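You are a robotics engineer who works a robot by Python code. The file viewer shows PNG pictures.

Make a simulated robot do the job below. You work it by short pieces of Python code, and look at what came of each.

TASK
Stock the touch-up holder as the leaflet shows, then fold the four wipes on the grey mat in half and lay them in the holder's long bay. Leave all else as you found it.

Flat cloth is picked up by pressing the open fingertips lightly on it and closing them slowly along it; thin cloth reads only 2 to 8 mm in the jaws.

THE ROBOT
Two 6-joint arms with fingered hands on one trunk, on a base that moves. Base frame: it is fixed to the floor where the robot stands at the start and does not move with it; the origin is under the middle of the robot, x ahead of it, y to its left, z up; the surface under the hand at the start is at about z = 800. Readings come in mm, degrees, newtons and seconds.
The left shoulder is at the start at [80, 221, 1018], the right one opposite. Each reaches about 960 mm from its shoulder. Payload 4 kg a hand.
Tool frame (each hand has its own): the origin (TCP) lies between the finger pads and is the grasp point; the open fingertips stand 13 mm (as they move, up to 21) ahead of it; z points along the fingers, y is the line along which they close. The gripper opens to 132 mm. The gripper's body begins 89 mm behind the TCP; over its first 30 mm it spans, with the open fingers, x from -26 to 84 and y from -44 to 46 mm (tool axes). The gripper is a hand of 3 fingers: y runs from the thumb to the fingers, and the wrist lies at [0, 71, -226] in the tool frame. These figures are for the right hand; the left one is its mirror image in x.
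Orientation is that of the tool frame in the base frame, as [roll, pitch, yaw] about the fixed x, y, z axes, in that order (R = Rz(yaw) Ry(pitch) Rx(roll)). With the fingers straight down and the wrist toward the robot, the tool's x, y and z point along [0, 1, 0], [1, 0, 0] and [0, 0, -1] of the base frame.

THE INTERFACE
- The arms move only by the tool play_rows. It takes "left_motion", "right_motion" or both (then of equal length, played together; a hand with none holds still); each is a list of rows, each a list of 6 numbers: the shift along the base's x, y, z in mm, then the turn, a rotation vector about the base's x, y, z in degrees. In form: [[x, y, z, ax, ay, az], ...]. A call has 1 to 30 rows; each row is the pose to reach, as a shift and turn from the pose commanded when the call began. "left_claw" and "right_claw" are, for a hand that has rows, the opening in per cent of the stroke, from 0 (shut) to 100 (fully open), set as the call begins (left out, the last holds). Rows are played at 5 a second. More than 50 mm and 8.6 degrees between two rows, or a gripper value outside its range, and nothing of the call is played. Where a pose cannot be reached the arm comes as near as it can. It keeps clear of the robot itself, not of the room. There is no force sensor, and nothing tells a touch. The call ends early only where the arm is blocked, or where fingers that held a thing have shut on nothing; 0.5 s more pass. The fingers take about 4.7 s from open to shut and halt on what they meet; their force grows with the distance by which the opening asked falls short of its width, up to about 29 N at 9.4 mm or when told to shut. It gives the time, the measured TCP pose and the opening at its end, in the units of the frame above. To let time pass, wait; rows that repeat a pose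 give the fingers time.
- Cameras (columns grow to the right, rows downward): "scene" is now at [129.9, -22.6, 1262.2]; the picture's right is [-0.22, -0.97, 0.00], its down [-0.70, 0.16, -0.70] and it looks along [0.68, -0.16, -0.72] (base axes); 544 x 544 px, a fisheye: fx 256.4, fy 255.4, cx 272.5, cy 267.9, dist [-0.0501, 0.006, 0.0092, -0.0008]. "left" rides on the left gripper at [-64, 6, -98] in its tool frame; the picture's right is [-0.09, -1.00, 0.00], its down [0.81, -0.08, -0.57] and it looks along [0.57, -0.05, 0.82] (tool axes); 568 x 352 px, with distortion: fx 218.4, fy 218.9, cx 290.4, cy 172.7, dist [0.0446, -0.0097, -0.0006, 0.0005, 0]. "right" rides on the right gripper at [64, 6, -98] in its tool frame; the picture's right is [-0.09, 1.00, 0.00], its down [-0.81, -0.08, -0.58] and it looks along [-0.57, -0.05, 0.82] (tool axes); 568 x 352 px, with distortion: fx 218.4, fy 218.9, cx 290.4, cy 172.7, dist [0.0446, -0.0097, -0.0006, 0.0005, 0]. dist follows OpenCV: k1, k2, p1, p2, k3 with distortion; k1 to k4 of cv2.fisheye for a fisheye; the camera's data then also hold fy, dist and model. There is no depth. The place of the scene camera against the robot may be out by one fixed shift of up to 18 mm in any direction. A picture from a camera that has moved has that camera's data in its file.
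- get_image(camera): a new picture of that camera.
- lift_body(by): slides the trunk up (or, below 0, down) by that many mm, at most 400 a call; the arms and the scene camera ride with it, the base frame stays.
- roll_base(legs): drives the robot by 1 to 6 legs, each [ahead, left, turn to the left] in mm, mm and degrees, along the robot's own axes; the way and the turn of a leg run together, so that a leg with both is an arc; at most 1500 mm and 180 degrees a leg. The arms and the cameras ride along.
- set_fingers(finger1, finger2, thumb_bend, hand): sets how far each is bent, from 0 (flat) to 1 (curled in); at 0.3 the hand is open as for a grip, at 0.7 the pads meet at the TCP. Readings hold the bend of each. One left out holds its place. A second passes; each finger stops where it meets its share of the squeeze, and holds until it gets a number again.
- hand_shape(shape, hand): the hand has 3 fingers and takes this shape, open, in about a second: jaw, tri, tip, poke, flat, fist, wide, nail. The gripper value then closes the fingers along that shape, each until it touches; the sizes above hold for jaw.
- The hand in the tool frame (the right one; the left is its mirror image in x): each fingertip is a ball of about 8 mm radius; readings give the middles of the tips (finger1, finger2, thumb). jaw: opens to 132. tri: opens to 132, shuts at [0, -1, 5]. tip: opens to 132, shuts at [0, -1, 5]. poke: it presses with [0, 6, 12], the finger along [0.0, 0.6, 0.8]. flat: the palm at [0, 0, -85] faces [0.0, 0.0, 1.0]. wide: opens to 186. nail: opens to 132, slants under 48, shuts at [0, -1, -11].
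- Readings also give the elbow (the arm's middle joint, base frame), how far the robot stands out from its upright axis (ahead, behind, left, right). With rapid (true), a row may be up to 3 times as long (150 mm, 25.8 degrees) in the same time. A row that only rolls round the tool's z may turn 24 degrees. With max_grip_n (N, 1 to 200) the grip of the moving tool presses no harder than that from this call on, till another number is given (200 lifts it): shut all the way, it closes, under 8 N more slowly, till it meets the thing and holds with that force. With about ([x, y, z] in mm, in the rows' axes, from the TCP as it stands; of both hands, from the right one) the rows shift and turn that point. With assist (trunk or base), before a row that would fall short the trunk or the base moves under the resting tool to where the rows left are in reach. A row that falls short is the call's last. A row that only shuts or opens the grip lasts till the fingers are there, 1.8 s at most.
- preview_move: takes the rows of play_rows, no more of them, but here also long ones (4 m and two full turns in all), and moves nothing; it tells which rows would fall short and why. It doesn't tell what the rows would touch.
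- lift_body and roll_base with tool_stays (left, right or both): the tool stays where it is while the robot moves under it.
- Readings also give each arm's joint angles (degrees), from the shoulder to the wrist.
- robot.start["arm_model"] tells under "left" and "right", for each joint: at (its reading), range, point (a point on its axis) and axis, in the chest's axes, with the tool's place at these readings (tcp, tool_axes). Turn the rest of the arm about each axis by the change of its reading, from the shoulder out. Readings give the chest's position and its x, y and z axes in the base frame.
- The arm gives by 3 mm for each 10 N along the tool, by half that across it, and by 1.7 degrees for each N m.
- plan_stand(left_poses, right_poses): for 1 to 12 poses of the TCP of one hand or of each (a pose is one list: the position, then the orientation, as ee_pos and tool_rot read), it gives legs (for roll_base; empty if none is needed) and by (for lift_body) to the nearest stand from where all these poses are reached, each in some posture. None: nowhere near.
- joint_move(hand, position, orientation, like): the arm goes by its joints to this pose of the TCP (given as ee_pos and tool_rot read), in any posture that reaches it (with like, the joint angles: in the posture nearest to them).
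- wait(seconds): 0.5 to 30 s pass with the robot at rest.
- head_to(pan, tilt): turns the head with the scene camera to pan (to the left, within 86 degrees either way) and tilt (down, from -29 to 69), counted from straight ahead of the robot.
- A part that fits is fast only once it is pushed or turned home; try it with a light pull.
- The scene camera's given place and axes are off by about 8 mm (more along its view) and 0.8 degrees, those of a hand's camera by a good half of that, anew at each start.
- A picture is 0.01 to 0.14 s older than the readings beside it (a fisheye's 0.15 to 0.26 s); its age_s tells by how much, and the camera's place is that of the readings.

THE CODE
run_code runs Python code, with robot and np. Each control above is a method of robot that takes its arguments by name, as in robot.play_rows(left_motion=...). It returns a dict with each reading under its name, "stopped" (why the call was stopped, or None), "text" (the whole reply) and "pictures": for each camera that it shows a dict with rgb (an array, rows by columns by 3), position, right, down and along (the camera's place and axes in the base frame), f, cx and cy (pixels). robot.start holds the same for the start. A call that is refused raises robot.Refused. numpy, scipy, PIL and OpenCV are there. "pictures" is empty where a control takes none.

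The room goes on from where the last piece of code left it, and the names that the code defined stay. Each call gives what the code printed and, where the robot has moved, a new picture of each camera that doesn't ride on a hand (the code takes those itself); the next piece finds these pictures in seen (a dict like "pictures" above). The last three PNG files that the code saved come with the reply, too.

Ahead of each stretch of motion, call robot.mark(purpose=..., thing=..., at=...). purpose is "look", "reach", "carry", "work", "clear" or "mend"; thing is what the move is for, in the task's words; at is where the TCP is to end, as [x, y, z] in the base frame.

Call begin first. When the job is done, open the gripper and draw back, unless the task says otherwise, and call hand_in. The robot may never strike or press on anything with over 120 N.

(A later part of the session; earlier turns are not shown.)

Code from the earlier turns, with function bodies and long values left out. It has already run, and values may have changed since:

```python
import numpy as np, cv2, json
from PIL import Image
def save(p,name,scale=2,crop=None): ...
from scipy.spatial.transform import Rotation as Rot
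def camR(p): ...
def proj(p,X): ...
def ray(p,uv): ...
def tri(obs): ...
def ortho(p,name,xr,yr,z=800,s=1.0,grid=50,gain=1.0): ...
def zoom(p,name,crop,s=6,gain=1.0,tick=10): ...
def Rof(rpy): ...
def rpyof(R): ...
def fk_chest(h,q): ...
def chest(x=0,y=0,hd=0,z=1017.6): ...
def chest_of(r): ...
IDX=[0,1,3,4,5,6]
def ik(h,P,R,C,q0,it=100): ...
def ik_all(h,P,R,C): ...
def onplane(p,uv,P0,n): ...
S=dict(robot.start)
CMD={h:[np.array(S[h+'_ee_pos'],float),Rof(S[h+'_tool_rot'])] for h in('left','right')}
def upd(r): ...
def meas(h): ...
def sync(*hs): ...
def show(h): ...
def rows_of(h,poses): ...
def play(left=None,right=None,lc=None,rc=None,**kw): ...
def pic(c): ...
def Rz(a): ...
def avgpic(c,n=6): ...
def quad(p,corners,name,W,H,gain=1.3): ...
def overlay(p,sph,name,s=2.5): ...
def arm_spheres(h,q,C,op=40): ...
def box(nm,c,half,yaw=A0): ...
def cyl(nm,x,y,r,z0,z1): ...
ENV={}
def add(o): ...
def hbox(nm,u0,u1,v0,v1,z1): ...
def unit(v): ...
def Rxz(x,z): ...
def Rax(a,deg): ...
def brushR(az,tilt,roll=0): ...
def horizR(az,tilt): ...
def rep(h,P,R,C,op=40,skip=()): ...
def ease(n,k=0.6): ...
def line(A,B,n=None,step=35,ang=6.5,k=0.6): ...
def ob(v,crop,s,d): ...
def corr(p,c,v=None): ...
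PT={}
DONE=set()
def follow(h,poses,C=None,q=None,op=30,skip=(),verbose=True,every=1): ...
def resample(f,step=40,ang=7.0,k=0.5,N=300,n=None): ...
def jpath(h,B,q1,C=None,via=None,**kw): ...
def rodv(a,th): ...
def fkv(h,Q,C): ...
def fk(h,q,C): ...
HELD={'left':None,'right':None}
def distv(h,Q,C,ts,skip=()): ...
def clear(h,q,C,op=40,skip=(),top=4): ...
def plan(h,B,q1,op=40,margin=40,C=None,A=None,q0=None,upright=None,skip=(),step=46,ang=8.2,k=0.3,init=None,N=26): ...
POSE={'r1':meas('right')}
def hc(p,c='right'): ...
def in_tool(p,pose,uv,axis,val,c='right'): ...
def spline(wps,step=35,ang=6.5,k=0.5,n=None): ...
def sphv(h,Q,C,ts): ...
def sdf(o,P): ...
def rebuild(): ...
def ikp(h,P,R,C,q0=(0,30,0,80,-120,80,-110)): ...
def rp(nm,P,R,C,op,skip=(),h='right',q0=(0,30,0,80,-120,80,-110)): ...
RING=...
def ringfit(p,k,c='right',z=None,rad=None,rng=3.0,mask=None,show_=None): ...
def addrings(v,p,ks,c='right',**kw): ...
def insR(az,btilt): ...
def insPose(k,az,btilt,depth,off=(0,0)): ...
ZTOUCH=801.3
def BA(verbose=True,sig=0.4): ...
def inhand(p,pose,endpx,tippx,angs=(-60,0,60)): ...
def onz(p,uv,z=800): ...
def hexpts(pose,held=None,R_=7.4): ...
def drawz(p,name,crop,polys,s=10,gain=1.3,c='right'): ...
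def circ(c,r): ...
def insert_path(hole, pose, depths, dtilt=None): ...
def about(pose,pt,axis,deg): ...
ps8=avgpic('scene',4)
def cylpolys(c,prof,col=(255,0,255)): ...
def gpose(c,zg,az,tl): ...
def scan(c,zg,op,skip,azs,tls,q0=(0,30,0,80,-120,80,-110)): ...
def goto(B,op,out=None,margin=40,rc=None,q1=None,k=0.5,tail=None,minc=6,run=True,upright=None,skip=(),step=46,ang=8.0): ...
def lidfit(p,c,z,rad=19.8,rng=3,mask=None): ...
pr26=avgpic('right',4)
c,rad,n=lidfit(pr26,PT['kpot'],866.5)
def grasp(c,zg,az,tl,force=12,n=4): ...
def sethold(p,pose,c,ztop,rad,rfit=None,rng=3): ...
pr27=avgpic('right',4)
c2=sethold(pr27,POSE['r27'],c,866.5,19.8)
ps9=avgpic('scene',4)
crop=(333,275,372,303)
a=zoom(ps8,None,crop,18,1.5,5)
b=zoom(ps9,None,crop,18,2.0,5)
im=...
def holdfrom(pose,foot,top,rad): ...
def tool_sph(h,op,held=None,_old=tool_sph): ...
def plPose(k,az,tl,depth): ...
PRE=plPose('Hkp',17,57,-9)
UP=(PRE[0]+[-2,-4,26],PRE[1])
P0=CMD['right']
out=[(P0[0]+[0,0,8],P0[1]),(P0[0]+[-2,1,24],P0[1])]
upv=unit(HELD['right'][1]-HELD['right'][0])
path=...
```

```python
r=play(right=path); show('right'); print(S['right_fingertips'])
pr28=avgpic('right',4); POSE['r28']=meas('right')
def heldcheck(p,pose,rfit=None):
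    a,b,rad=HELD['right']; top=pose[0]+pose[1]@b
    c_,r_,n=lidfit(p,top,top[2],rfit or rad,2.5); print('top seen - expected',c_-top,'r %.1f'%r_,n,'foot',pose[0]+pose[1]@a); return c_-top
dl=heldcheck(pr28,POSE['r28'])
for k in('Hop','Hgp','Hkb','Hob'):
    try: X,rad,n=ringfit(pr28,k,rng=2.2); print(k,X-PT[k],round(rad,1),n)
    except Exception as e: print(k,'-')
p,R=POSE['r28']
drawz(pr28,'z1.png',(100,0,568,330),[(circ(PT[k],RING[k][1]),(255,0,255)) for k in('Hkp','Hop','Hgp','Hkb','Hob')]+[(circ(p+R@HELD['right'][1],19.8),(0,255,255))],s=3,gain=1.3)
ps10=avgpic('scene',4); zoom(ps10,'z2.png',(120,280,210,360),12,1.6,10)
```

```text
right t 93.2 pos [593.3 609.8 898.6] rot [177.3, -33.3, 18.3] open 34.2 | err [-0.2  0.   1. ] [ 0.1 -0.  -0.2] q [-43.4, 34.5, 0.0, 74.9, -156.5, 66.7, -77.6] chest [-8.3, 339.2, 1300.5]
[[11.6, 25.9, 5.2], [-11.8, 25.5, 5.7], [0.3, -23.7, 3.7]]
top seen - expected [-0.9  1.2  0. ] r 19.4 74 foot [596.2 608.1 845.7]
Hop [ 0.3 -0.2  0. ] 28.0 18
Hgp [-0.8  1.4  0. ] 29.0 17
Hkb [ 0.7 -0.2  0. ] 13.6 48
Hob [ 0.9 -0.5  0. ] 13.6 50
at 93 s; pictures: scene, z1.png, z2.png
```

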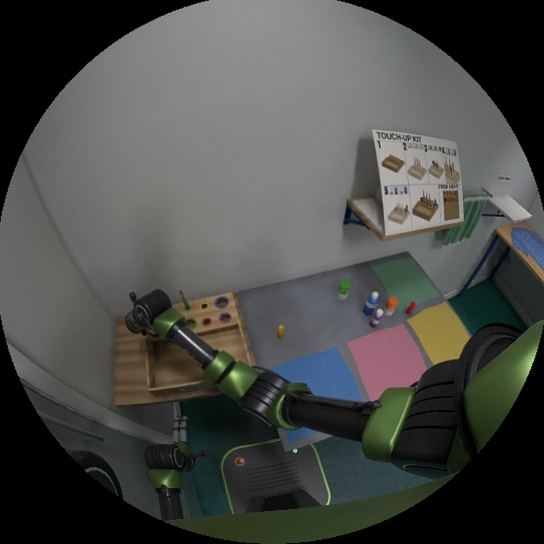

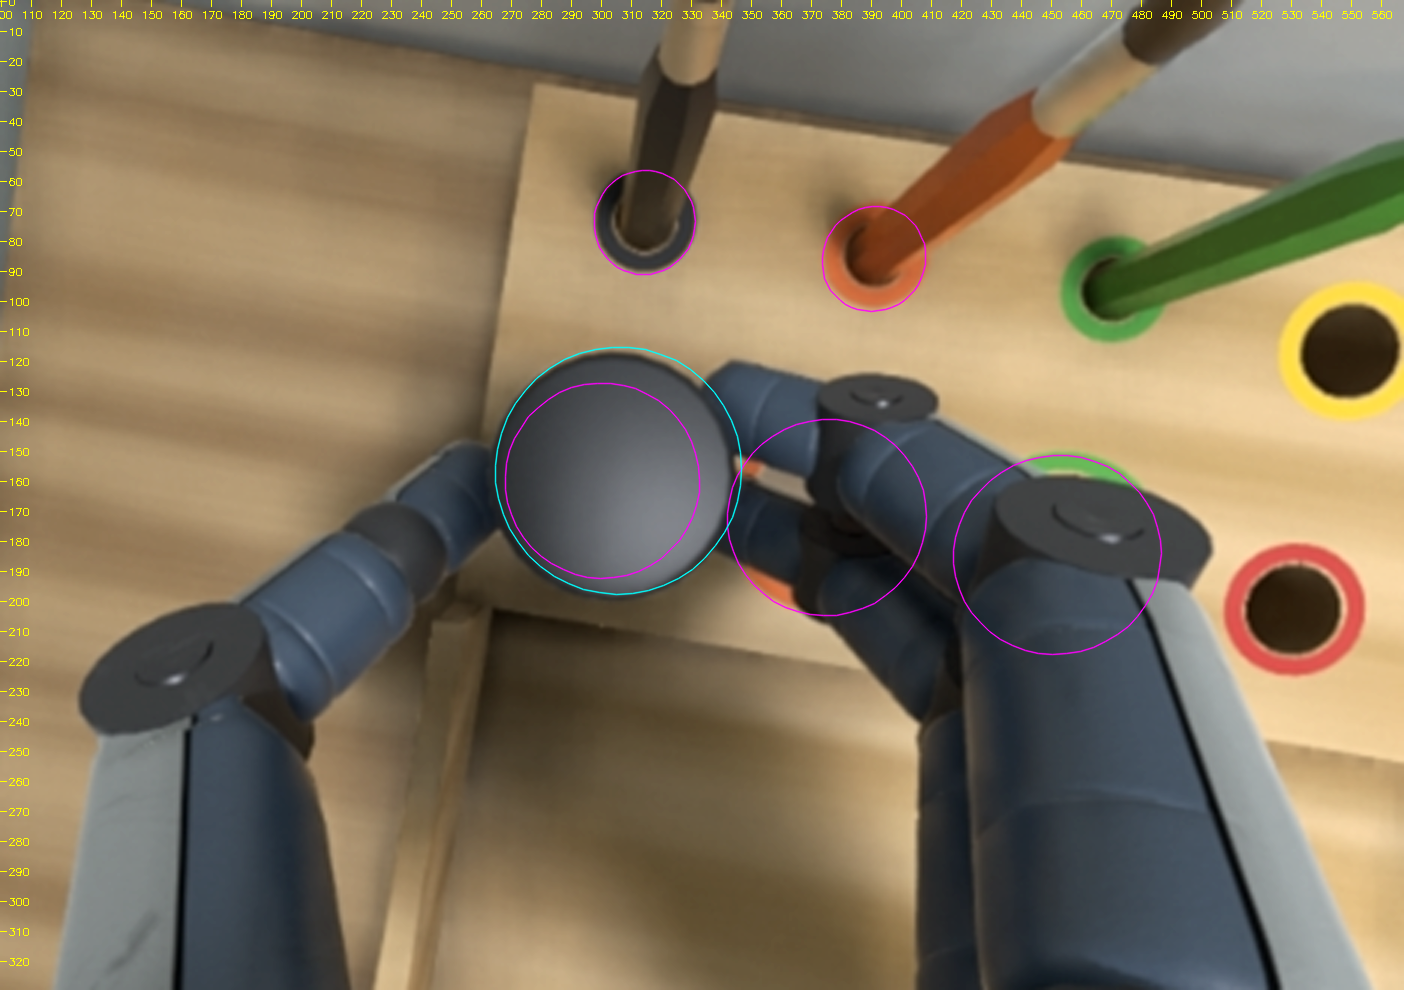

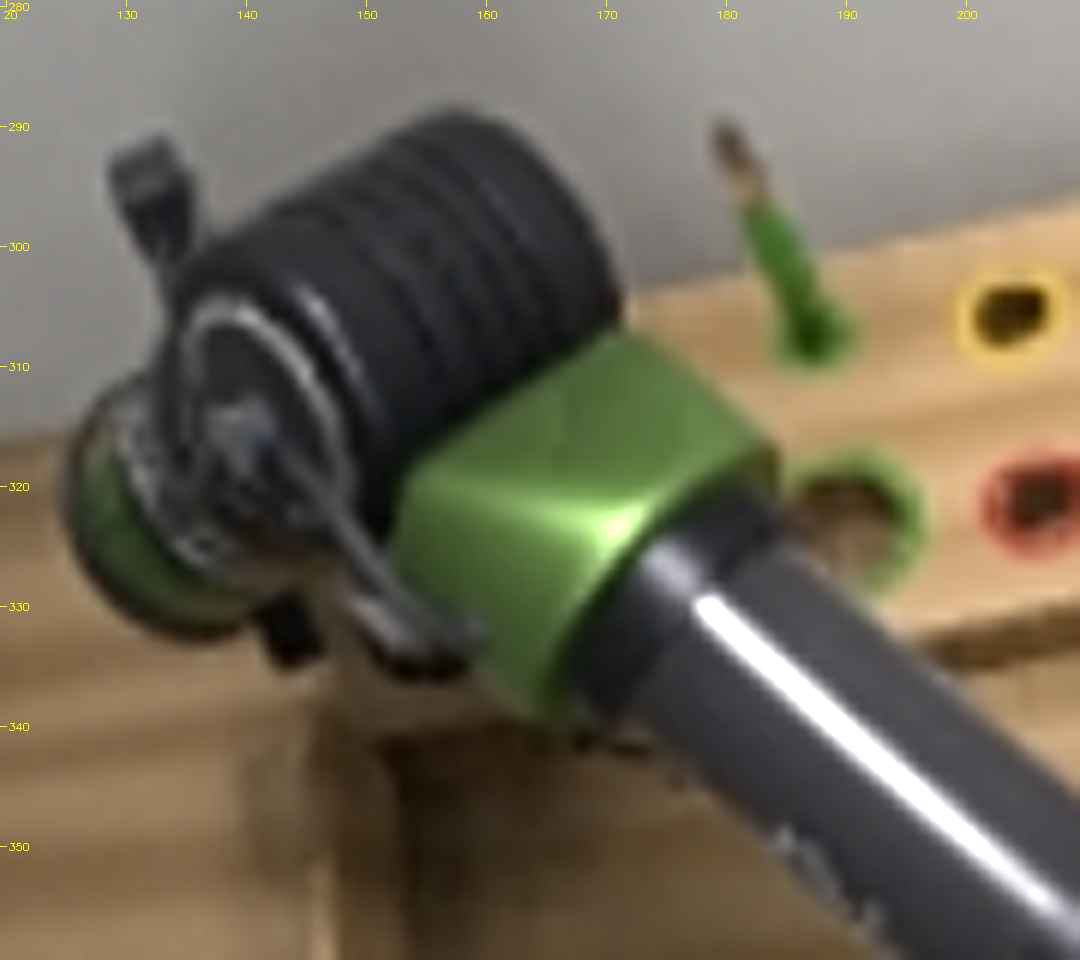

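```python
def shift_of(pa,pb,box,rng=5):
    g=lambda p:cv2.Laplacian(cv2.GaussianBlur(np.log(p['rgb'].astype(np.float32).mean(2)+10),(0,0),1.2),cv2.CV_32F)
    A=cv2.resize(g(pa)[box[1]:box[3],box[0]:box[2]],None,fx=5,fy=5,interpolation=cv2.INTER_CUBIC); B=cv2.resize(g(pb)[box[1]-rng:box[3]+rng,box[0]-rng:box[2]+rng],None,fx=5,fy=5,interpolation=cv2.INTER_CUBIC)
    m=cv2.matchTemplate(B,A,cv2.TM_CCOEFF_NORMED); _,v,_,l=cv2.minMaxLoc(m); return np.array(l)/5-rng,round(v,2)
for nm,bx in(('thumb',(205,150,258,205)),('f1',(350,120,410,150)),('f2',(350,165,390,205)),('thumbK',(125,195,200,250))): print(nm,shift_of(pr27,pr28,bx))
a=zoom(pr27,None,(220,105,400,215),7,2,10); b=zoom(pr28,None,(220,105,400,215),7,1.4,10)
Image.fromarray(np.concatenate([a,b],0)).save('z1.png')
```

```text
thumb (array([-0.4, -0.2]), 0.71)
f1 (array([-0.2,  0. ]), 0.74)
f2 (array([-0.2,  0. ]), 0.8)
thumbK (array([0., 0.]), 0.91)
at 93 s; pictures: z1.png
```

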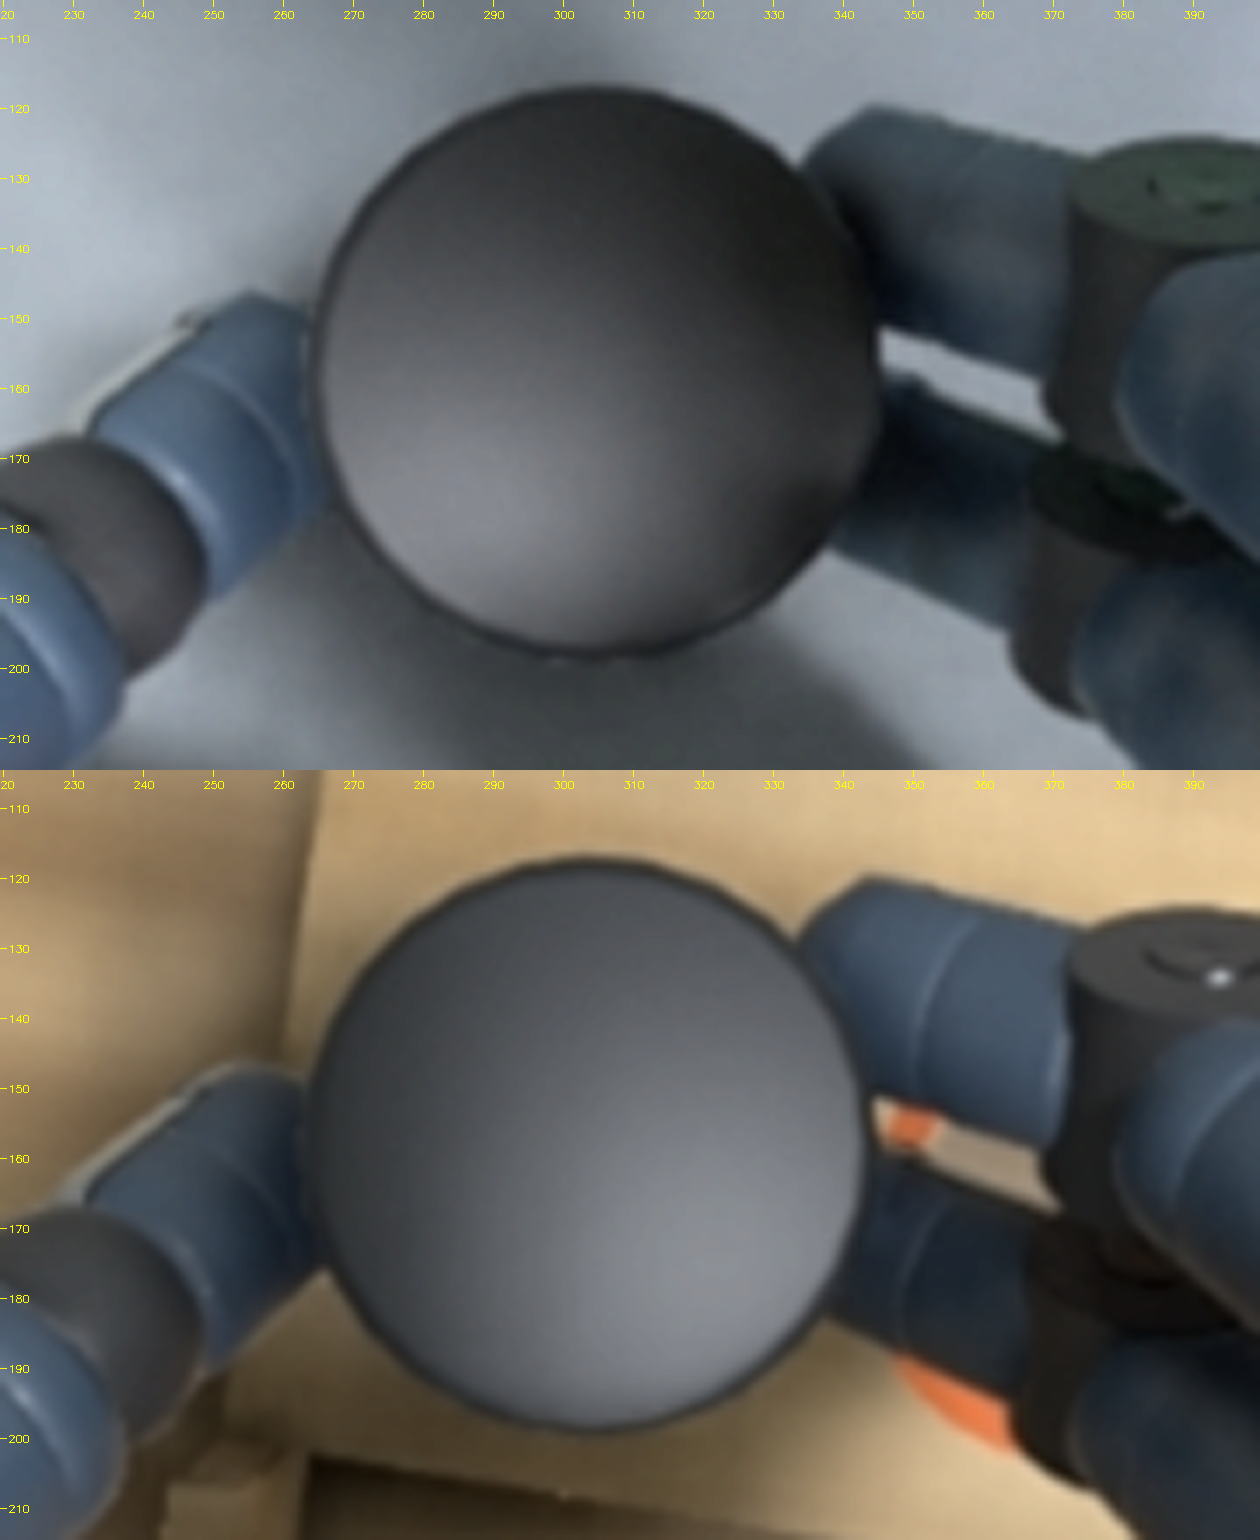

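```python
def px_in_tool(p,pose,uv,like):
    q=hc(p); P=pose[0]+pose[1]@like; return (onz(q,[uv],P[2])[0]-pose[0])@pose[1]
a,b,rad=HELD['right']
b0=px_in_tool(pr27,POSE['r27'],(304.8,157.7),b); b1=px_in_tool(pr28,POSE['r28'],(303.5,158.2),b)
dtop=px_in_tool(pr27,POSE['r27'],(303.5,158.2),b)-b0; tr=np.array([0,-0.15,0])
a1=a+tr-(dtop-tr)*50/15.5; b1=b0+dtop; print(a,b,'->',a1,b1)
HELD['right']=(a1,b1,rad)
def place_path(hole,pose,depths):
    a,b,_=HELD['right']; p,R=pose; foot=p+R@a; u=R@unit(b-a)
    Rr=Rot.align_vectors([[0,0,1]],[u])[0].as_matrix(); print('foot-hole',foot-hole,'lean',np.degrees(u[:2]))
    err=p-CMD['right'][0]; R1=Rr@CMD['right'][1]
    return [(hole-[0,0,d]-(Rr@R)@a-err,R1) for d in depths]
hole=PT['Hkp']+[0.5,-0.2,0]
ip=place_path(hole,POSE['r28'],[-5,-1.5,2,5])
r=play(right=ip); show('right'); print(S['right_fingertips'])
pr29=avgpic('right',4); POSE['r29']=meas('right')
a=zoom(pr28,None,(220,105,400,215),6,1.4,10); b=zoom(pr29,None,(220,105,400,215),6,1.4,10)
Image.fromarray(np.concatenate([a,b],0)).save('z1.png')
print(shift_of(pr28,pr29,(258,112,335,205)),shift_of(pr28,pr29,(350,120,410,150)))
```

```text
[-27.2   0.4  45.5] [ 8.5  3.1 -9. ] -> [-26.7   1.9  45.9] [ 8.2  2.3 -9.2]
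foot-hole [ 0.3 -0.9 10. ] lean [-1.4  1.5]
right t 94.3 pos [594.5 609.2 884.3] rot [179.3, -32.4, 17.2] open 34.2 | err [ 0.  -0.   1.6] [-0.1 -0.1 -0.2] q [-42.7, 34.1, 0.0, 73.0, -154.1, 64.9, -78.7] chest [-8.2, 339.2, 1300.5]
[[11.6, 25.9, 5.2], [-11.8, 25.5, 5.7], [0.3, -23.7, 3.7]]
(array([0., 0.]), 0.87) (array([0., 0.]), 1.0)
at 94 s; pictures: scene, z1.png
```

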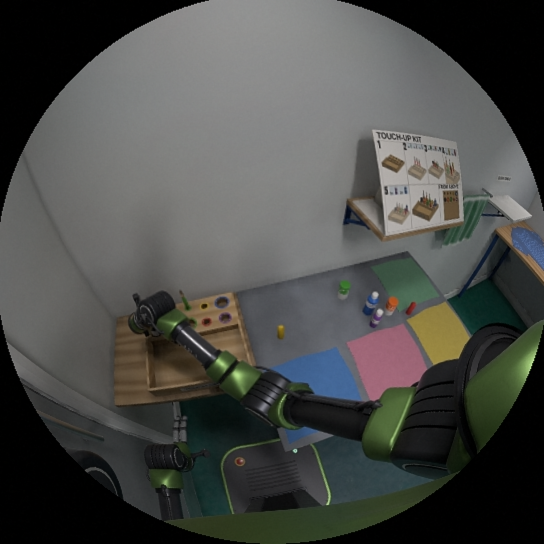

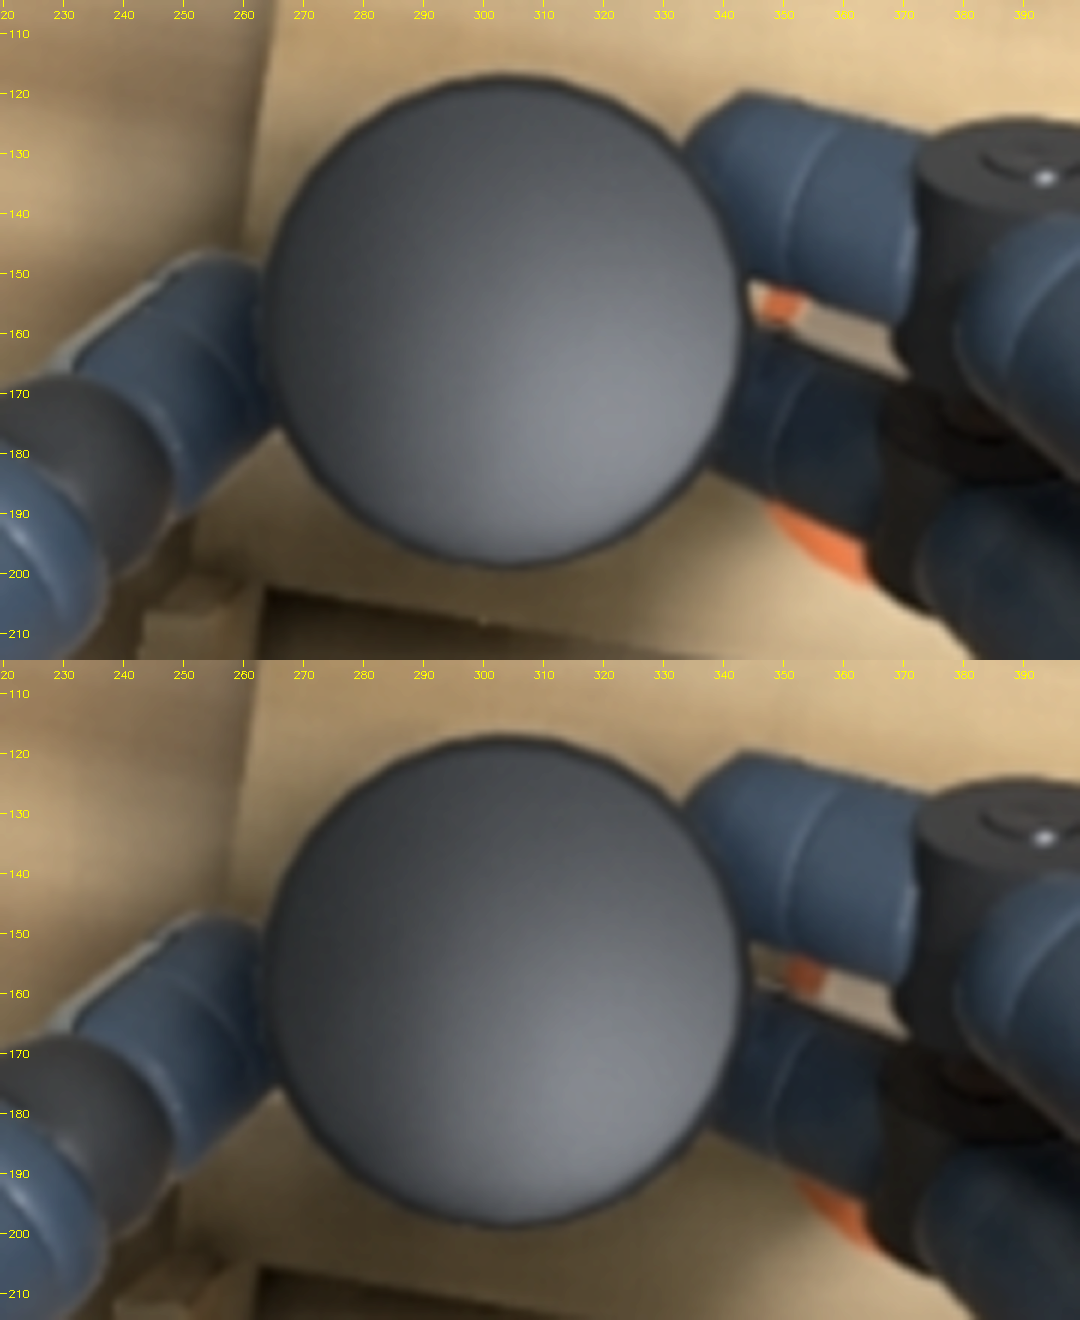

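```python
P0=CMD['right']; ip=[(P0[0]-[0,0,d],P0[1]) for d in(6,14,19,21)]
r=play(right=ip); show('right')
pr30=avgpic('right',3); print(shift_of(pr29,pr30,(258,112,335,205)))
ez=meas('right')[0][2]-CMD['right'][0][2]
if not r['stopped'] and ez<3:
    robot.mark(purpose='clear',thing='black pot',at=list(map(float,ip[-1][0])))
    r=play(right=[ip[-1]],rc=39); show('right')
pr31=avgpic('right',4); POSE['r31']=meas('right')
for z in(873,875,877): print(lidfit(pr31,hole,z,19.8,2.5))
drawz(pr31,'z1.png',(150,20,450,260),cylpolys(hole,[(19.8,875)]),s=4,gain=1.4)
```

```text
right t 95.4 pos [594.7 608.7 862.5] rot [179.2, -32.4, 17.2] open 34.2 | err [ 0.2 -0.5  0.8] [-0.2 -0.1 -0.2] q [-42.7, 33.5, 0.0, 70.4, -153.4, 62.1, -80.3] chest [-8.3, 339.2, 1300.5]
(array([-1.2,  0. ]), 0.74)
right t 96.5 pos [594.8 608.8 863. ] rot [179.2, -32.5, 17.2] open 51.1 | err [ 0.3 -0.4  1.3] [-0.2 -0.2 -0.2] q [-42.7, 33.5, 0.0, 70.5, -153.4, 62.1, -80.3] chest [-8.4, 339.2, 1300.5]
(array([596.9, 609.1, 873. ]), np.float64(19.70201850427429), 70)
(array([596.9, 609.1, 875. ]), np.float64(19.341615279592617), 72)
(array([596.8, 609.1, 877. ]), np.float64(18.969165072933457), 72)
at 97 s; pictures: scene, z1.png
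```

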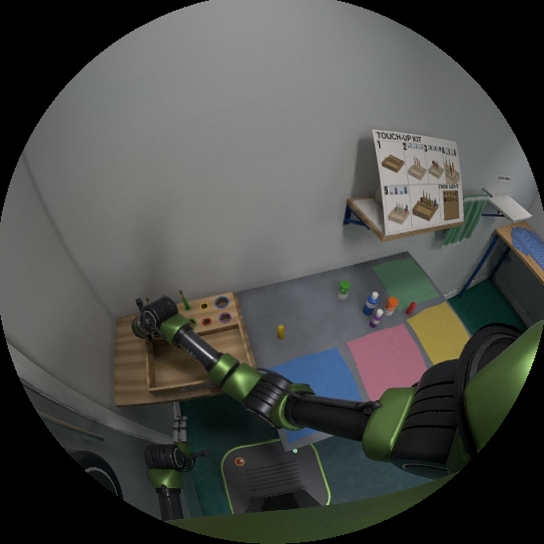

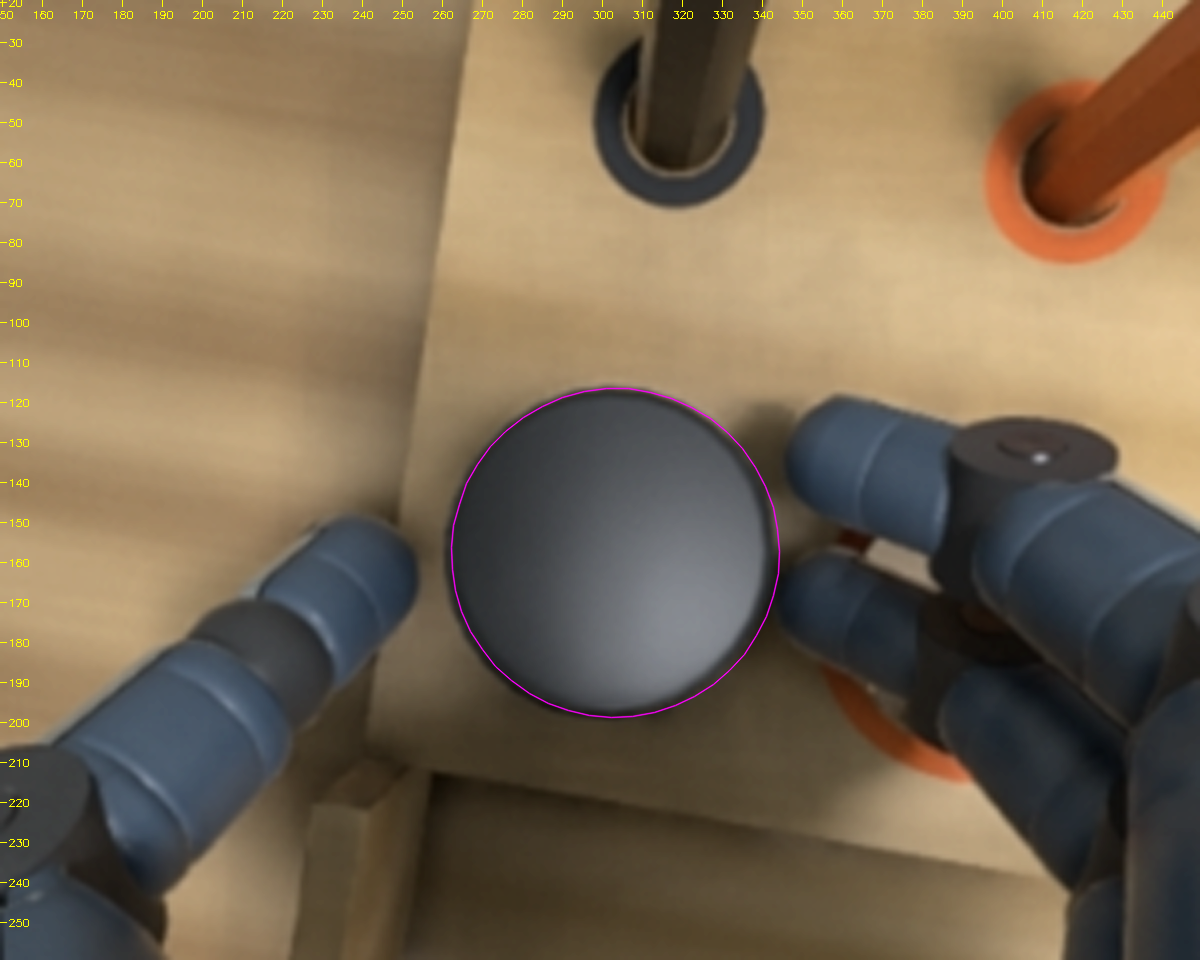

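```python
HELD['right']=None; add(cyl('kpot_in',*PT['Hkp'][:2],20,836,875))
def gpose(c,zg,az,tl,oy=2.0):
    R=horizR(az,tl); return np.array([c[0],c[1],zg])-R[:,2]*4.5-R[:,1]*oy,R
C=chest_of(S)
print('opot');scan(PT['opot'],851,52,('opot',),(-80,-60,-40,-20,0,20),(57,68))
print('Hop');scan(PT['Hop'],860,50,(),(10,20,30),(57,68))
```

```text
opot
   -80 57 [  34.    7.  108. -164.   66.  -57.] e32 [(10, 'bbot', 'thumb'), (14, 'pbot', 'f2')]
   -60 57 [  41.    7.  108. -150.   74.  -81.] e0 [(4, 'bbot', 'thumb'), (5, 'bbot2', 'thumb')]
   -40 57 [  47.   10.  104. -136.   88. -101.] e0 [(0, 'bbot2', 'thumb'), (3, 'bbot', 'thumb')]
   -20 57 [  51.   15.   97. -128.  103. -117.] e0 [(9, 'bbot2', 'thumb'), (15, 'pbot', 'thumb')]
   0 57 [  53.   22.   87. -126.  115. -133.] e14 [(13, 'rcr', 'f2'), (19, 'pbot', 'thumb')]
   20 57 [  54.   30.   75. -130.  115. -151.] e80 [(37, 'rcr', 'f2'), (49, 'mat', 'thumb')]
   -80 68 [  38.   12.  104. -163.   75.  -54.] e0 [(29, 'bbot', 'thumb'), (31, 'bbot2', 'thumb')]
   -60 68 [  43.   13.  103. -148.   85.  -75.] e0 [(14, 'bbot2', 'thumb'), (15, 'bbot', 'thumb')]
   -40 68 [  47.   16.   99. -137.   97.  -93.] e0 [(4, 'bbot2', 'thumb'), (6, 'bbot', 'thumb')]
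   -20 68 [  49.   21.   92. -132.  110. -109.] e0 [(7, 'bbot2', 'thumb'), (12, 'bbot', 'thumb')]
   0 68 [  50.   27.   83. -132.  115. -126.] e37 [(18, 'rcr', 'f2'), (22, 'bbot2', 'thumb')]
   20 68 [  50.   33.   74. -137.  115. -145.] e98 [(52, 'bbot2', 'thumb'), (52, 'mat', 'thumb')]
Hop
   10 57 [ -39.   27.   82. -156.   64.  -75.] e0 [(-4, 'kpot_in', 'thumb'), (9, 'hblock', 'f2')]
   20 57 [ -37.   27.   81. -148.   69.  -87.] e0 [(2, 'kpot_in', 'thumb'), (9, 'hblock', 'f2')]
   30 57 [ -34.   28.   79. -141.   75.  -98.] e0 [(6, 'kpot_in', 'thumb'), (9, 'hblock', 'f2')]
   10 68 [ -37.   33.   75. -152.   72.  -71.] e0 [(-5, 'kpot_in', 'thumb'), (11, 'hblock', 'f2')]
   20 68 [ -36.   34.   73. -146.   77.  -82.] e0 [(1, 'kpot_in', 'thumb'), (11, 'hblock', 'f2')]
   30 68 [ -34.   36.   70. -141.   83.  -91.] e0 [(6, 'kpot_in', 'thumb'), (11, 'hblock', 'f2')]
at 97 s; pictures: none, as the robot has not moved
```

```python
P0=CMD['right']; zt=P0[1][:,2]
out=[(P0[0]-zt*10+[0,0,6],P0[1]),(P0[0]-zt*28+[0,0,20],P0[1])]
AZ,TL=-66,66
GP=gpose(PT['opot'],851,AZ,TL); PG=(GP[0]-GP[1][:,2]*30+[0,0,6],horizR(AZ,TL-3))
robot.mark(purpose='reach',thing='orange pot',at=list(map(float,GP[0])))
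r=goto(PG,52,out=out,margin=35)
pr32=avgpic('right',4); POSE['r32']=meas('right')
c,rad,n=lidfit(pr32,PT['opot'],866.5); print(c,rad,n,PT['opot'])
drawz(pr32,'z1.png',(100,20,500,300),cylpolys(c,[(19.8,866.5),(19.8,801.3)]),s=3,gain=1.4)
```

```text
29 rows; clear: [(0, 5, 'kpot_in', 'f1'), (1, 20, 'kpot_in', 'f2'), (26, 15, 'opot', 'f2'), (27, 10, 'opot', 'f2'), (28, 13, 'opot', 'f2')] q [  39.   10.  112. -155.   82.  -68.] bad False
every row is in reach
right t 103.7 pos [ 494.  -212.9  888.9] rot [179.9, -26.7, -66.1] open 51.8 | err [-0.2  0.   0.4] [ 0.2  0.2 -0.1] q [39.3, 10.5, 0.0, 112.1, -155.0, 82.4, -67.5] chest [-8.9, 337.0, 1300.5]
[ 496.8 -226.2  866.5] 19.646952748250182 88 [ 498.1 -226.6  868.1]
at 104 s; pictures: scene, z1.png
```

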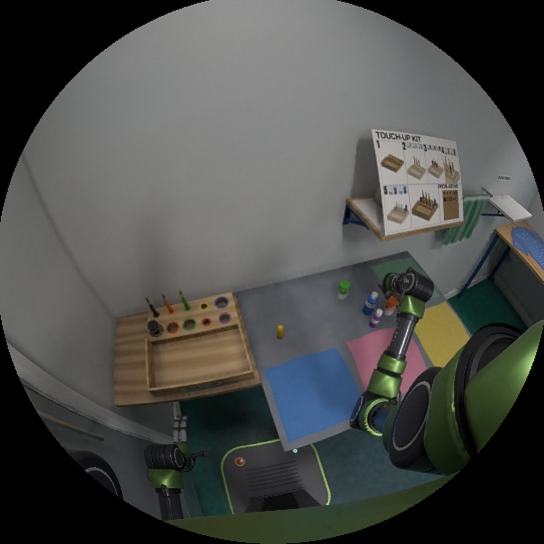

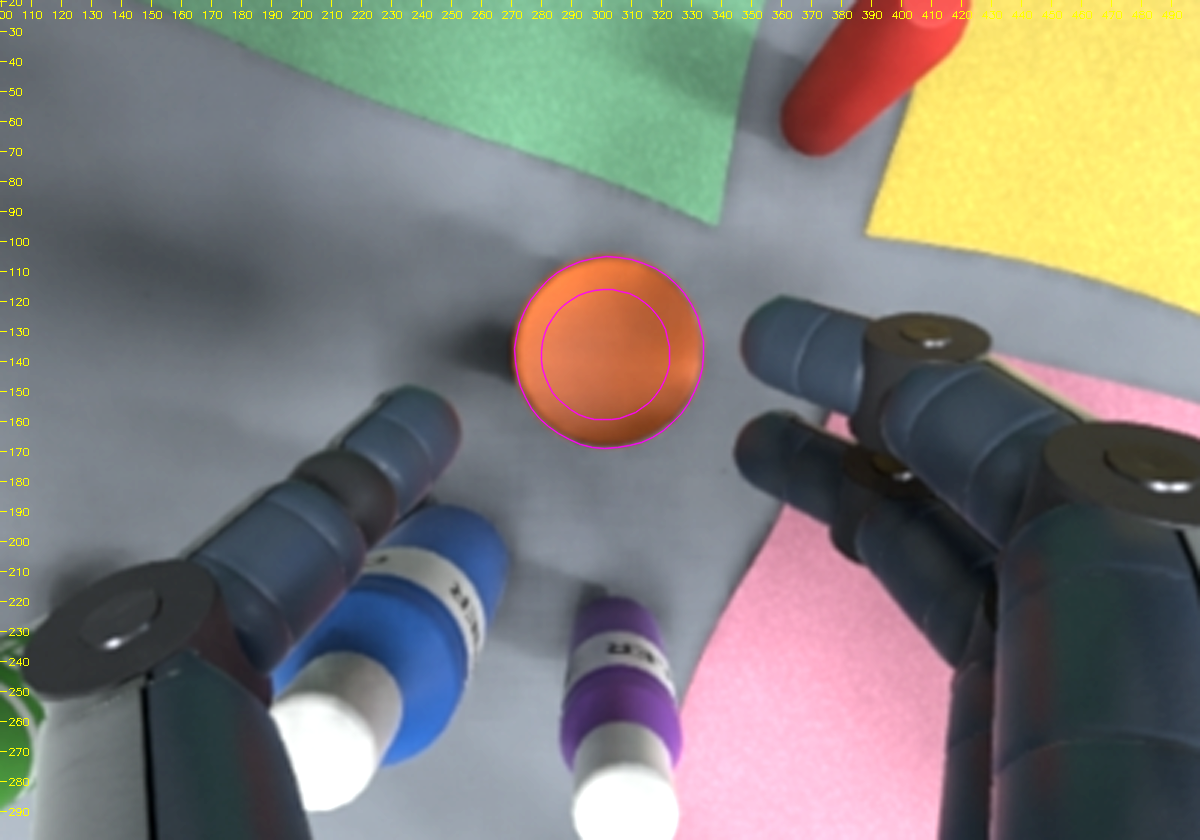

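```python
GP=grasp(c,851,AZ,TL)
pr33=avgpic('right',4); POSE['r33']=meas('right')
c2,r_,n=lidfit(pr33,c,866.5,19.8,3); print(c2,r_,n,c2-c)
drawz(pr33,'z1.png',(220,95,400,215),cylpolys(c2,[(19.8,866.5)]),s=7,gain=1.4)
```

```text
right t 106.3 pos [ 498.5 -224.   855.5] rot [179.8, -23.8, -66.1] open 34.6 | err [ 0.5 -0.3  0.7] [ 0.1  0.2 -0.2] q [40.7, 11.6, 0.0, 105.5, -152.9, 80.1, -69.3] chest [-8.8, 336.8, 1300.5]
[[12.0, 25.3, 5.2], [-11.3, 25.1, 5.2], [0.0, -24.7, 4.0]]
[ 497.7 -225.7  866.5] 19.865743181173688 90 [0.9 0.5 0. ]
at 106 s; pictures: scene, z1.png
```

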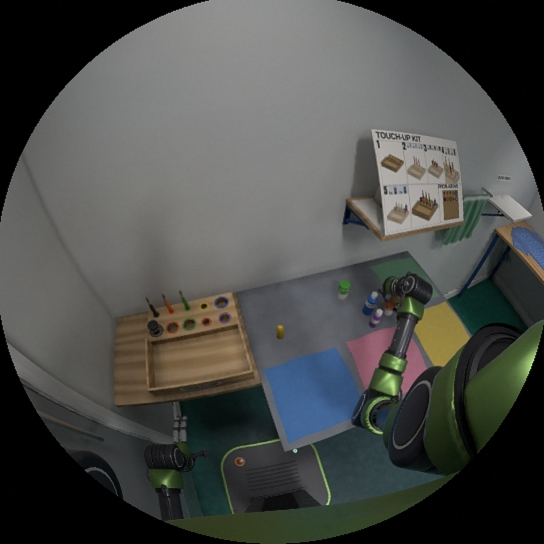

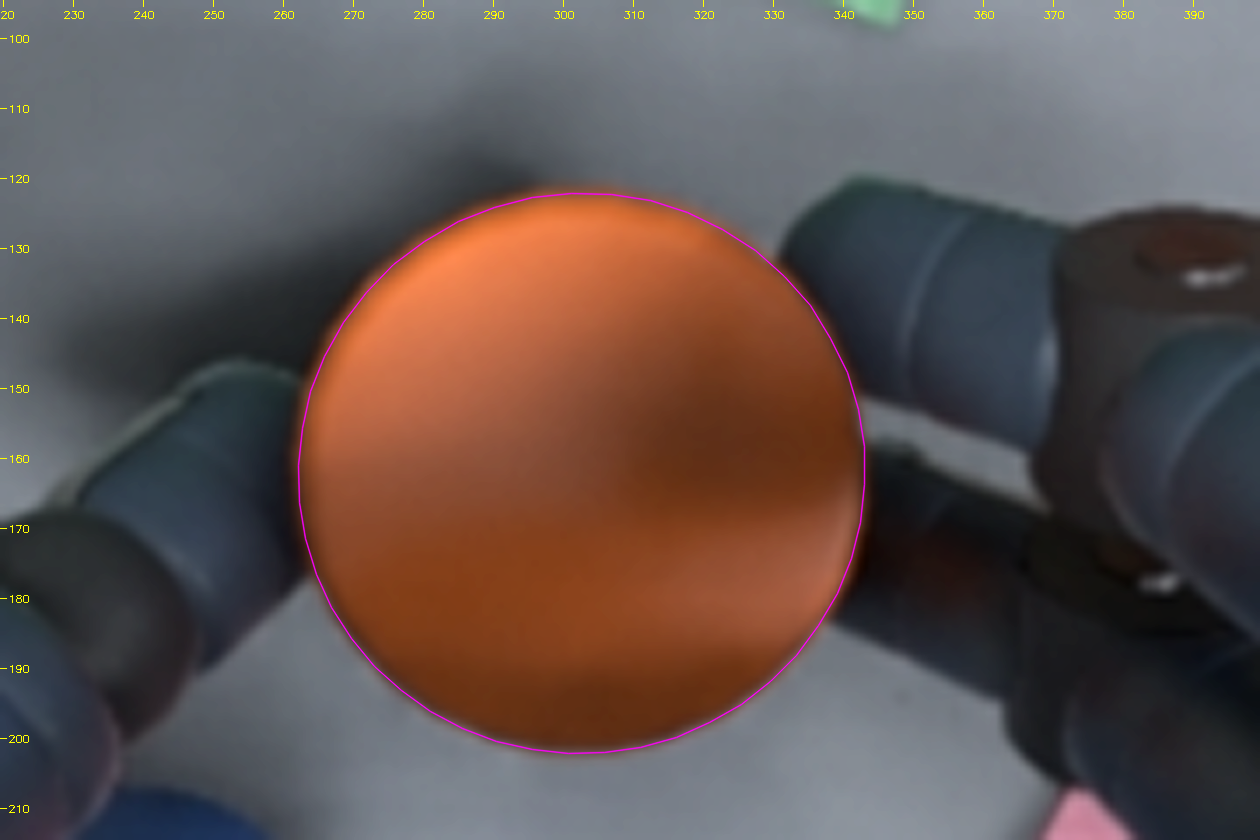

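```python
holdfrom(POSE['r33'],c+0.5*(c2-c),c2,19.8)
del ENV['opot']; DONE.add('opot')
def carry(k,az,tl,op,name,lift=26,margin=32,h=9,run=True,side=(0,0),q1=(-35,30,0,75,-145,75,-95)):
    PRE=plPose(k,az,tl,-h); UP=(PRE[0]+[-2,-4,28],PRE[1]); P0=CMD['right']
    out=[(P0[0]+[0,0,8],P0[1]),(P0[0]+[side[0],side[1],lift],P0[1])]
    robot.mark(purpose='carry',thing=name,at=list(map(float,plPose(k,az,tl,26)[0])))
    upv=unit(HELD['right'][1]-HELD['right'][0])
    return goto(UP,op,out=out,margin=margin,tail=[(PRE[0]+[0,-1,13],PRE[1]),(PRE[0]+[0,0,4],PRE[1]),PRE],upright=upv*0.6,k=0.3,run=run,q1=q1)
path=carry('Hop',36,TL,36,'orange pot',run=False); follow('right',path,op=36,every=2);
```

```text
(array([-20.7,   1.8,  50.1]), array([ 5.6,  1.5, -9.6]), 19.8)
28 rows; clear: [(0, 7, 'mat', 'held'), (26, 13, 'hblock', 'held'), (27, 9, 'hblock', 'held')] q [ -33.   37.   73. -138.   89.  -95.] bad False
every row is in reach
NOT RUN
0 [ 498. -224.  863.] [  41.   12.  106. -153.   81.  -69.] e0.1 dq1 [(7, 'mat', 'held'), (19, 'bbot', 'thumb'), (21, 'bbot2', 'thumb')]
2 [ 526. -221.  884.] [  38.   14.  106. -153.   79.  -69.] e0.0 dq4 [(27, 'mat', 'held'), (35, 'bbot', 'thumb'), (36, 'bbot2', 'thumb')]
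4 [ 588. -204.  892.] [  33.   16.  102. -154.   70.  -71.] e0.0 dq4 [(32, 'bbot', 'f2'), (35, 'bbot2', 'f2'), (35, 'mat', 'held')]
6 [ 643. -159.  903.] [  26.   18.   98. -155.   65.  -71.] e0.0 dq4 [(32, 'shelf', 'fore'), (43, 'bbot', 'f2'), (44, 'br1c', 'wrist2')]
8 [678. -86. 911.] [  19.   20.   98. -157.   66.  -69.] e0.0 dq4 [(27, 'gpot', 'held'), (29, 'shelf', 'wrist'), (33, 'br1b', 'cam')]
10 [689.  -0. 917.] [  11.   21.   99. -157.   71.  -67.] e0.0 dq4 [(31, 'wall', 'thumb'), (60, 'mat', 'held'), (63, 'gpot', 'f2')]
12 [678.  89. 923.] [   3.   21.  102. -157.   79.  -64.] e0.0 dq4 [(41, 'wall', 'thumb'), (66, 'mat', 'held'), (130, 'shelf', 'wrist')]
14 [653. 176. 928.] [  -5.   21.  104. -156.   86.  -63.] e0.0 dq4 [(56, 'wall', 'cam'), (72, 'mat', 'held'), (113, 'ycr', 'held')]
16 [626. 261. 932.] [ -12.   22.  105. -153.   91.  -64.] e0.0 dq4 [(54, 'hblock', 'held'), (59, 'hright', 'held'), (72, 'wall', 'cam')]
18 [609. 344. 934.] [ -19.   23.  103. -149.   92.  -69.] e0.0 dq3 [(35, 'hright', 'held'), (44, 'hblock', 'held'), (83, 'mat', 'held')]
20 [605. 421. 932.] [ -25.   27.   96. -145.   91.  -77.] e0.0 dq4 [(42, 'hblock', 'held'), (66, 'gbrush', 'thumb'), (83, 'side', 'held')]
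22 [603. 489. 928.] [ -29.   32.   86. -141.   91.  -85.] e0.0 dq5 [(33, 'gbrush', 'f1'), (38, 'hblock', 'held'), (61, 'obrush', 'held')]
24 [596. 542. 927.] [ -33.   38.   76. -138.   92.  -92.] e0.0 dq5 [(27, 'kpot_in', 'held'), (35, 'obrush', 'f1'), (37, 'hblock', 'held')]
26 [598. 546. 903.] [ -33.   37.   73. -138.   89.  -94.] e0.0 dq1 [(13, 'hblock', 'held'), (22, 'kpot_in', 'held'), (32, 'obrush', 'f1')]
27 [598. 546. 899.] [ -33.   37.   73. -138.   89.  -95.] e0.0 dq0 [(9, 'hblock', 'held'), (20, 'kpot_in', 'thumb'), (32, 'obrush', 'f1')]
at 106 s; pictures: scene
```

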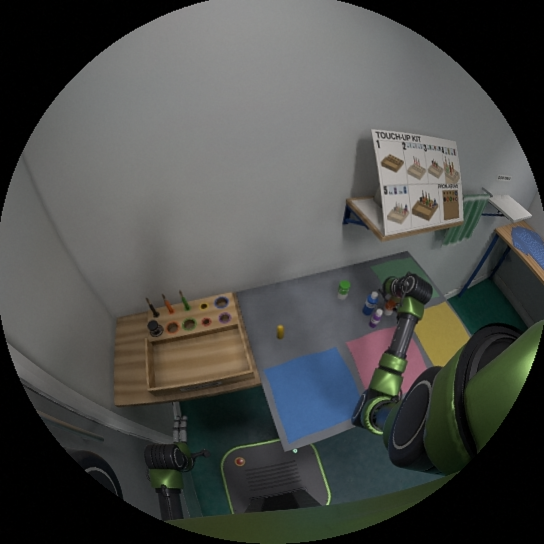

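```python
def carry(k,az,tl,op,name,lift=26,margin=32,h=9,run=True,side=(0,0),q1=(-35,30,0,75,-145,75,-95)):
    PRE=plPose(k,az,tl,-h); UP=(PRE[0]+[-2,-4,28],PRE[1]); P0=CMD['right']
    zs=[8,26] if lift<=26 else [8,26]+list(np.linspace(26,lift,int(np.ceil((lift-26)/34))+1)[1:])
    out=[(P0[0]+[side[0]*(z/lift)**2,side[1]*(z/lift)**2,z],P0[1]) for z in zs]
    robot.mark(purpose='carry',thing=name,at=list(map(float,plPose(k,az,tl,26)[0])))
    upv=unit(HELD['right'][1]-HELD['right'][0])
    return goto(UP,op,out=out,margin=margin,tail=[(PRE[0]+[0,-1,13],PRE[1]),(PRE[0]+[0,0,4],PRE[1]),PRE],upright=upv*0.6,k=0.3,run=run,q1=q1)
path=carry('Hop',36,TL,36,'orange pot',lift=92,side=(-6,8),run=False); follow('right',path,op=36,every=2);
```

```text
31 rows; clear: [(0, 7, 'mat', 'held'), (29, 13, 'hblock', 'held'), (30, 9, 'hblock', 'held')] q [ -33.   37.   73. -138.   89.  -95.] bad False
every row is in reach
NOT RUN
0 [ 498. -224.  863.] [  41.   12.  106. -153.   81.  -69.] e0.1 dq1 [(7, 'mat', 'held'), (19, 'bbot', 'thumb'), (21, 'bbot2', 'thumb')]
2 [ 496. -220.  914.] [  41.   15.  112. -153.   88.  -65.] e0.0 dq5 [(39, 'bbot', 'thumb'), (43, 'bbot2', 'held'), (54, 'pbot', 'held')]
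4 [ 515. -215.  937.] [  39.   17.  112. -154.   90.  -67.] e0.0 dq5 [(37, 'bbot2', 'held'), (43, 'bbot', 'held'), (53, 'shelf', 'cam')]
6 [ 565. -192.  923.] [  33.   17.  107. -154.   85.  -76.] e0.0 dq4 [(30, 'bbot2', 'held'), (35, 'bbot', 'held'), (40, 'shelf', 'wrist2')]
8 [ 599. -129.  934.] [  26.   17.  109. -154.   86.  -78.] e0.0 dq4 [(26, 'br1c', 'cam'), (28, 'gpot', 'held'), (30, 'shelf', 'wrist2')]
10 [608. -52. 957.] [  19.   17.  114. -154.   90.  -74.] e0.0 dq4 [(37, 'gpot', 'held'), (47, 'br1c', 'cam'), (49, 'shelf', 'cam')]
12 [597.  30. 983.] [  11.   17.  121. -154.   96.  -69.] e0.0 dq4 [(93, 'gpot', 'held'), (99, 'mat', 'elbow'), (105, 'shelf', 'wrist')]
14 [ 568.  112. 1008.] [   3.   16.  128. -153.  102.  -62.] e0.0 dq4 [(98, 'mat', 'elbow'), (110, 'ycr', 'held'), (152, 'wall', 'cam')]
16 [ 526.  192. 1027.] [  -7.   17.  134. -152.  109.  -55.] e0.0 dq5 [(99, 'mat', 'elbow'), (102, 'ycr', 'held'), (152, 'hright', 'held')]
18 [ 492.  274. 1035.] [ -17.   18.  135. -150.  112.  -51.] e0.0 dq5 [(102, 'mat', 'elbow'), (121, 'hright', 'held'), (124, 'ycr', 'held')]
20 [ 505.  357. 1017.] [ -25.   21.  125. -148.  108.  -57.] e0.0 dq6 [(106, 'hright', 'held'), (111, 'mat', 'elbow'), (135, 'hblock', 'held')]
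22 [542. 421. 985.] [ -28.   24.  111. -146.  100.  -67.] e0.0 dq7 [(95, 'hblock', 'held'), (113, 'hright', 'held'), (118, 'gbrush', 'held')]
24 [580. 471. 947.] [ -30.   29.   96. -143.   93.  -78.] e0.0 dq8 [(57, 'hblock', 'held'), (63, 'gbrush', 'f1'), (90, 'obrush', 'held')]
26 [600. 521. 922.] [ -32.   35.   81. -140.   90.  -89.] e0.0 dq7 [(32, 'gbrush', 'f1'), (32, 'hblock', 'held'), (44, 'obrush', 'held')]
28 [598. 545. 912.] [ -33.   38.   74. -138.   90.  -94.] e0.0 dq2 [(22, 'hblock', 'held'), (23, 'kpot_in', 'held'), (32, 'obrush', 'f1')]
30 [598. 546. 899.] [ -33.   37.   73. -138.   89.  -95.] e0.0 dq0 [(9, 'hblock', 'held'), (20, 'kpot_in', 'thumb'), (32, 'obrush', 'f1')]
at 106 s; pictures: scene
```

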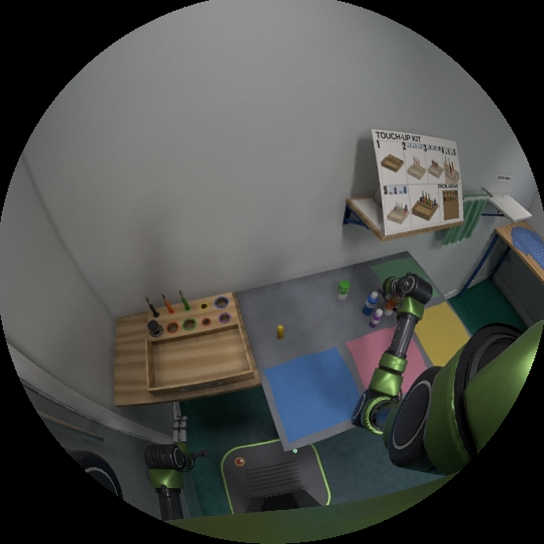

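```python
def check(path,op,skip=(),h='right',thr=25,C=None,q=None):
    C=C or chest_of(S); qq=np.array(S[h+'_joint angles'] if q is None else q,float); L=[]; bad=0; Q=[]
    for p_,R_ in path:
        qq,e=ik(h,p_,R_,C,qq); L.append(clear(h,qq,C,op,skip,1)[0]); bad=max(bad,e); Q.append(qq[IDX])
    Q=np.array(Q); print(h,len(path),'rows; near:',[(i,)+l for i,l in enumerate(L) if l[0]<thr],'qmin',np.round(Q.min(0)),'qmax',np.round(Q.max(0)),'ikerr %.1f'%bad)
    return min(l[0] for l in L),bad
def carry2(k,az,tl,op,name,vias,az0,h=9,run=True,minc=5):
    PRE=plPose(k,az,tl,-h); P0=CMD['right']
    def Rv(a): return plPose(k,a,tl,0)[1]
    wps=[P0,(P0[0]+[0,0,28],P0[1])]+[(np.array(v[:3],float),Rv(v[3])) for v in vias]+[(PRE[0]+[-3,-22,32],Rv(az-1.5)),PRE]
    path=spline(wps,step=46,ang=8,k=0.6)
    robot.mark(purpose='carry',thing=name,at=list(map(float,plPose(k,az,tl,26)[0])))
    m,bad=check(path,op); pv=robot.preview_move(right_motion=rows_of('right',path[:30]))['text'].split('\n')[0]; print(pv)
    if run and m>=minc and bad<1 and 'every row' in pv: play(right=path); show('right')
    else: print('NOT RUN')
    return path
path=carry2('Hop',36,TL,36,'orange pot',[(492,-212,950,-63),(490,-120,992,-52),(525,130,985,-16),(575,410,955,22)],AZ,run=False)
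print(np.round([p_[0] for p_ in path]))
```

```text
right 27 rows; near: [(0, 14, 'mat', 'held'), (25, 22, 'hblock', 'held'), (26, 9, 'hblock', 'held')] qmin [ -33.   12.   73. -153.   82.  -95.] qmax [  41.   37.  134. -138.  109.  -61.] ikerr 0.0
every row is in reach
NOT RUN
[[ 498. -224.  870.]
 [ 498. -224.  889.]
 [ 496. -223.  911.]
 [ 494. -218.  936.]
 [ 491. -203.  961.]
 [ 489. -176.  978.]
 [ 489. -143.  988.]
 [ 491. -106.  994.]
 [ 494.  -66.  998.]
 [ 498.  -25.  999.]
 [ 505.   17.  998.]
 [ 512.   61.  994.]
 [ 520.  104.  989.]
 [ 528.  148.  982.]
 [ 536.  191.  976.]
 [ 544.  234.  969.]
 [ 551.  276.  964.]
 [ 559.  317.  960.]
 [ 565.  355.  957.]
 [ 572.  392.  955.]
 [ 578.  427.  955.]
 [ 584.  458.  954.]
 [ 589.  487.  950.]
 [ 592.  511.  941.]
 [ 595.  528.  927.]
 [ 597.  539.  912.]
 [ 598.  546.  899.]]
at 106 s; pictures: scene
```

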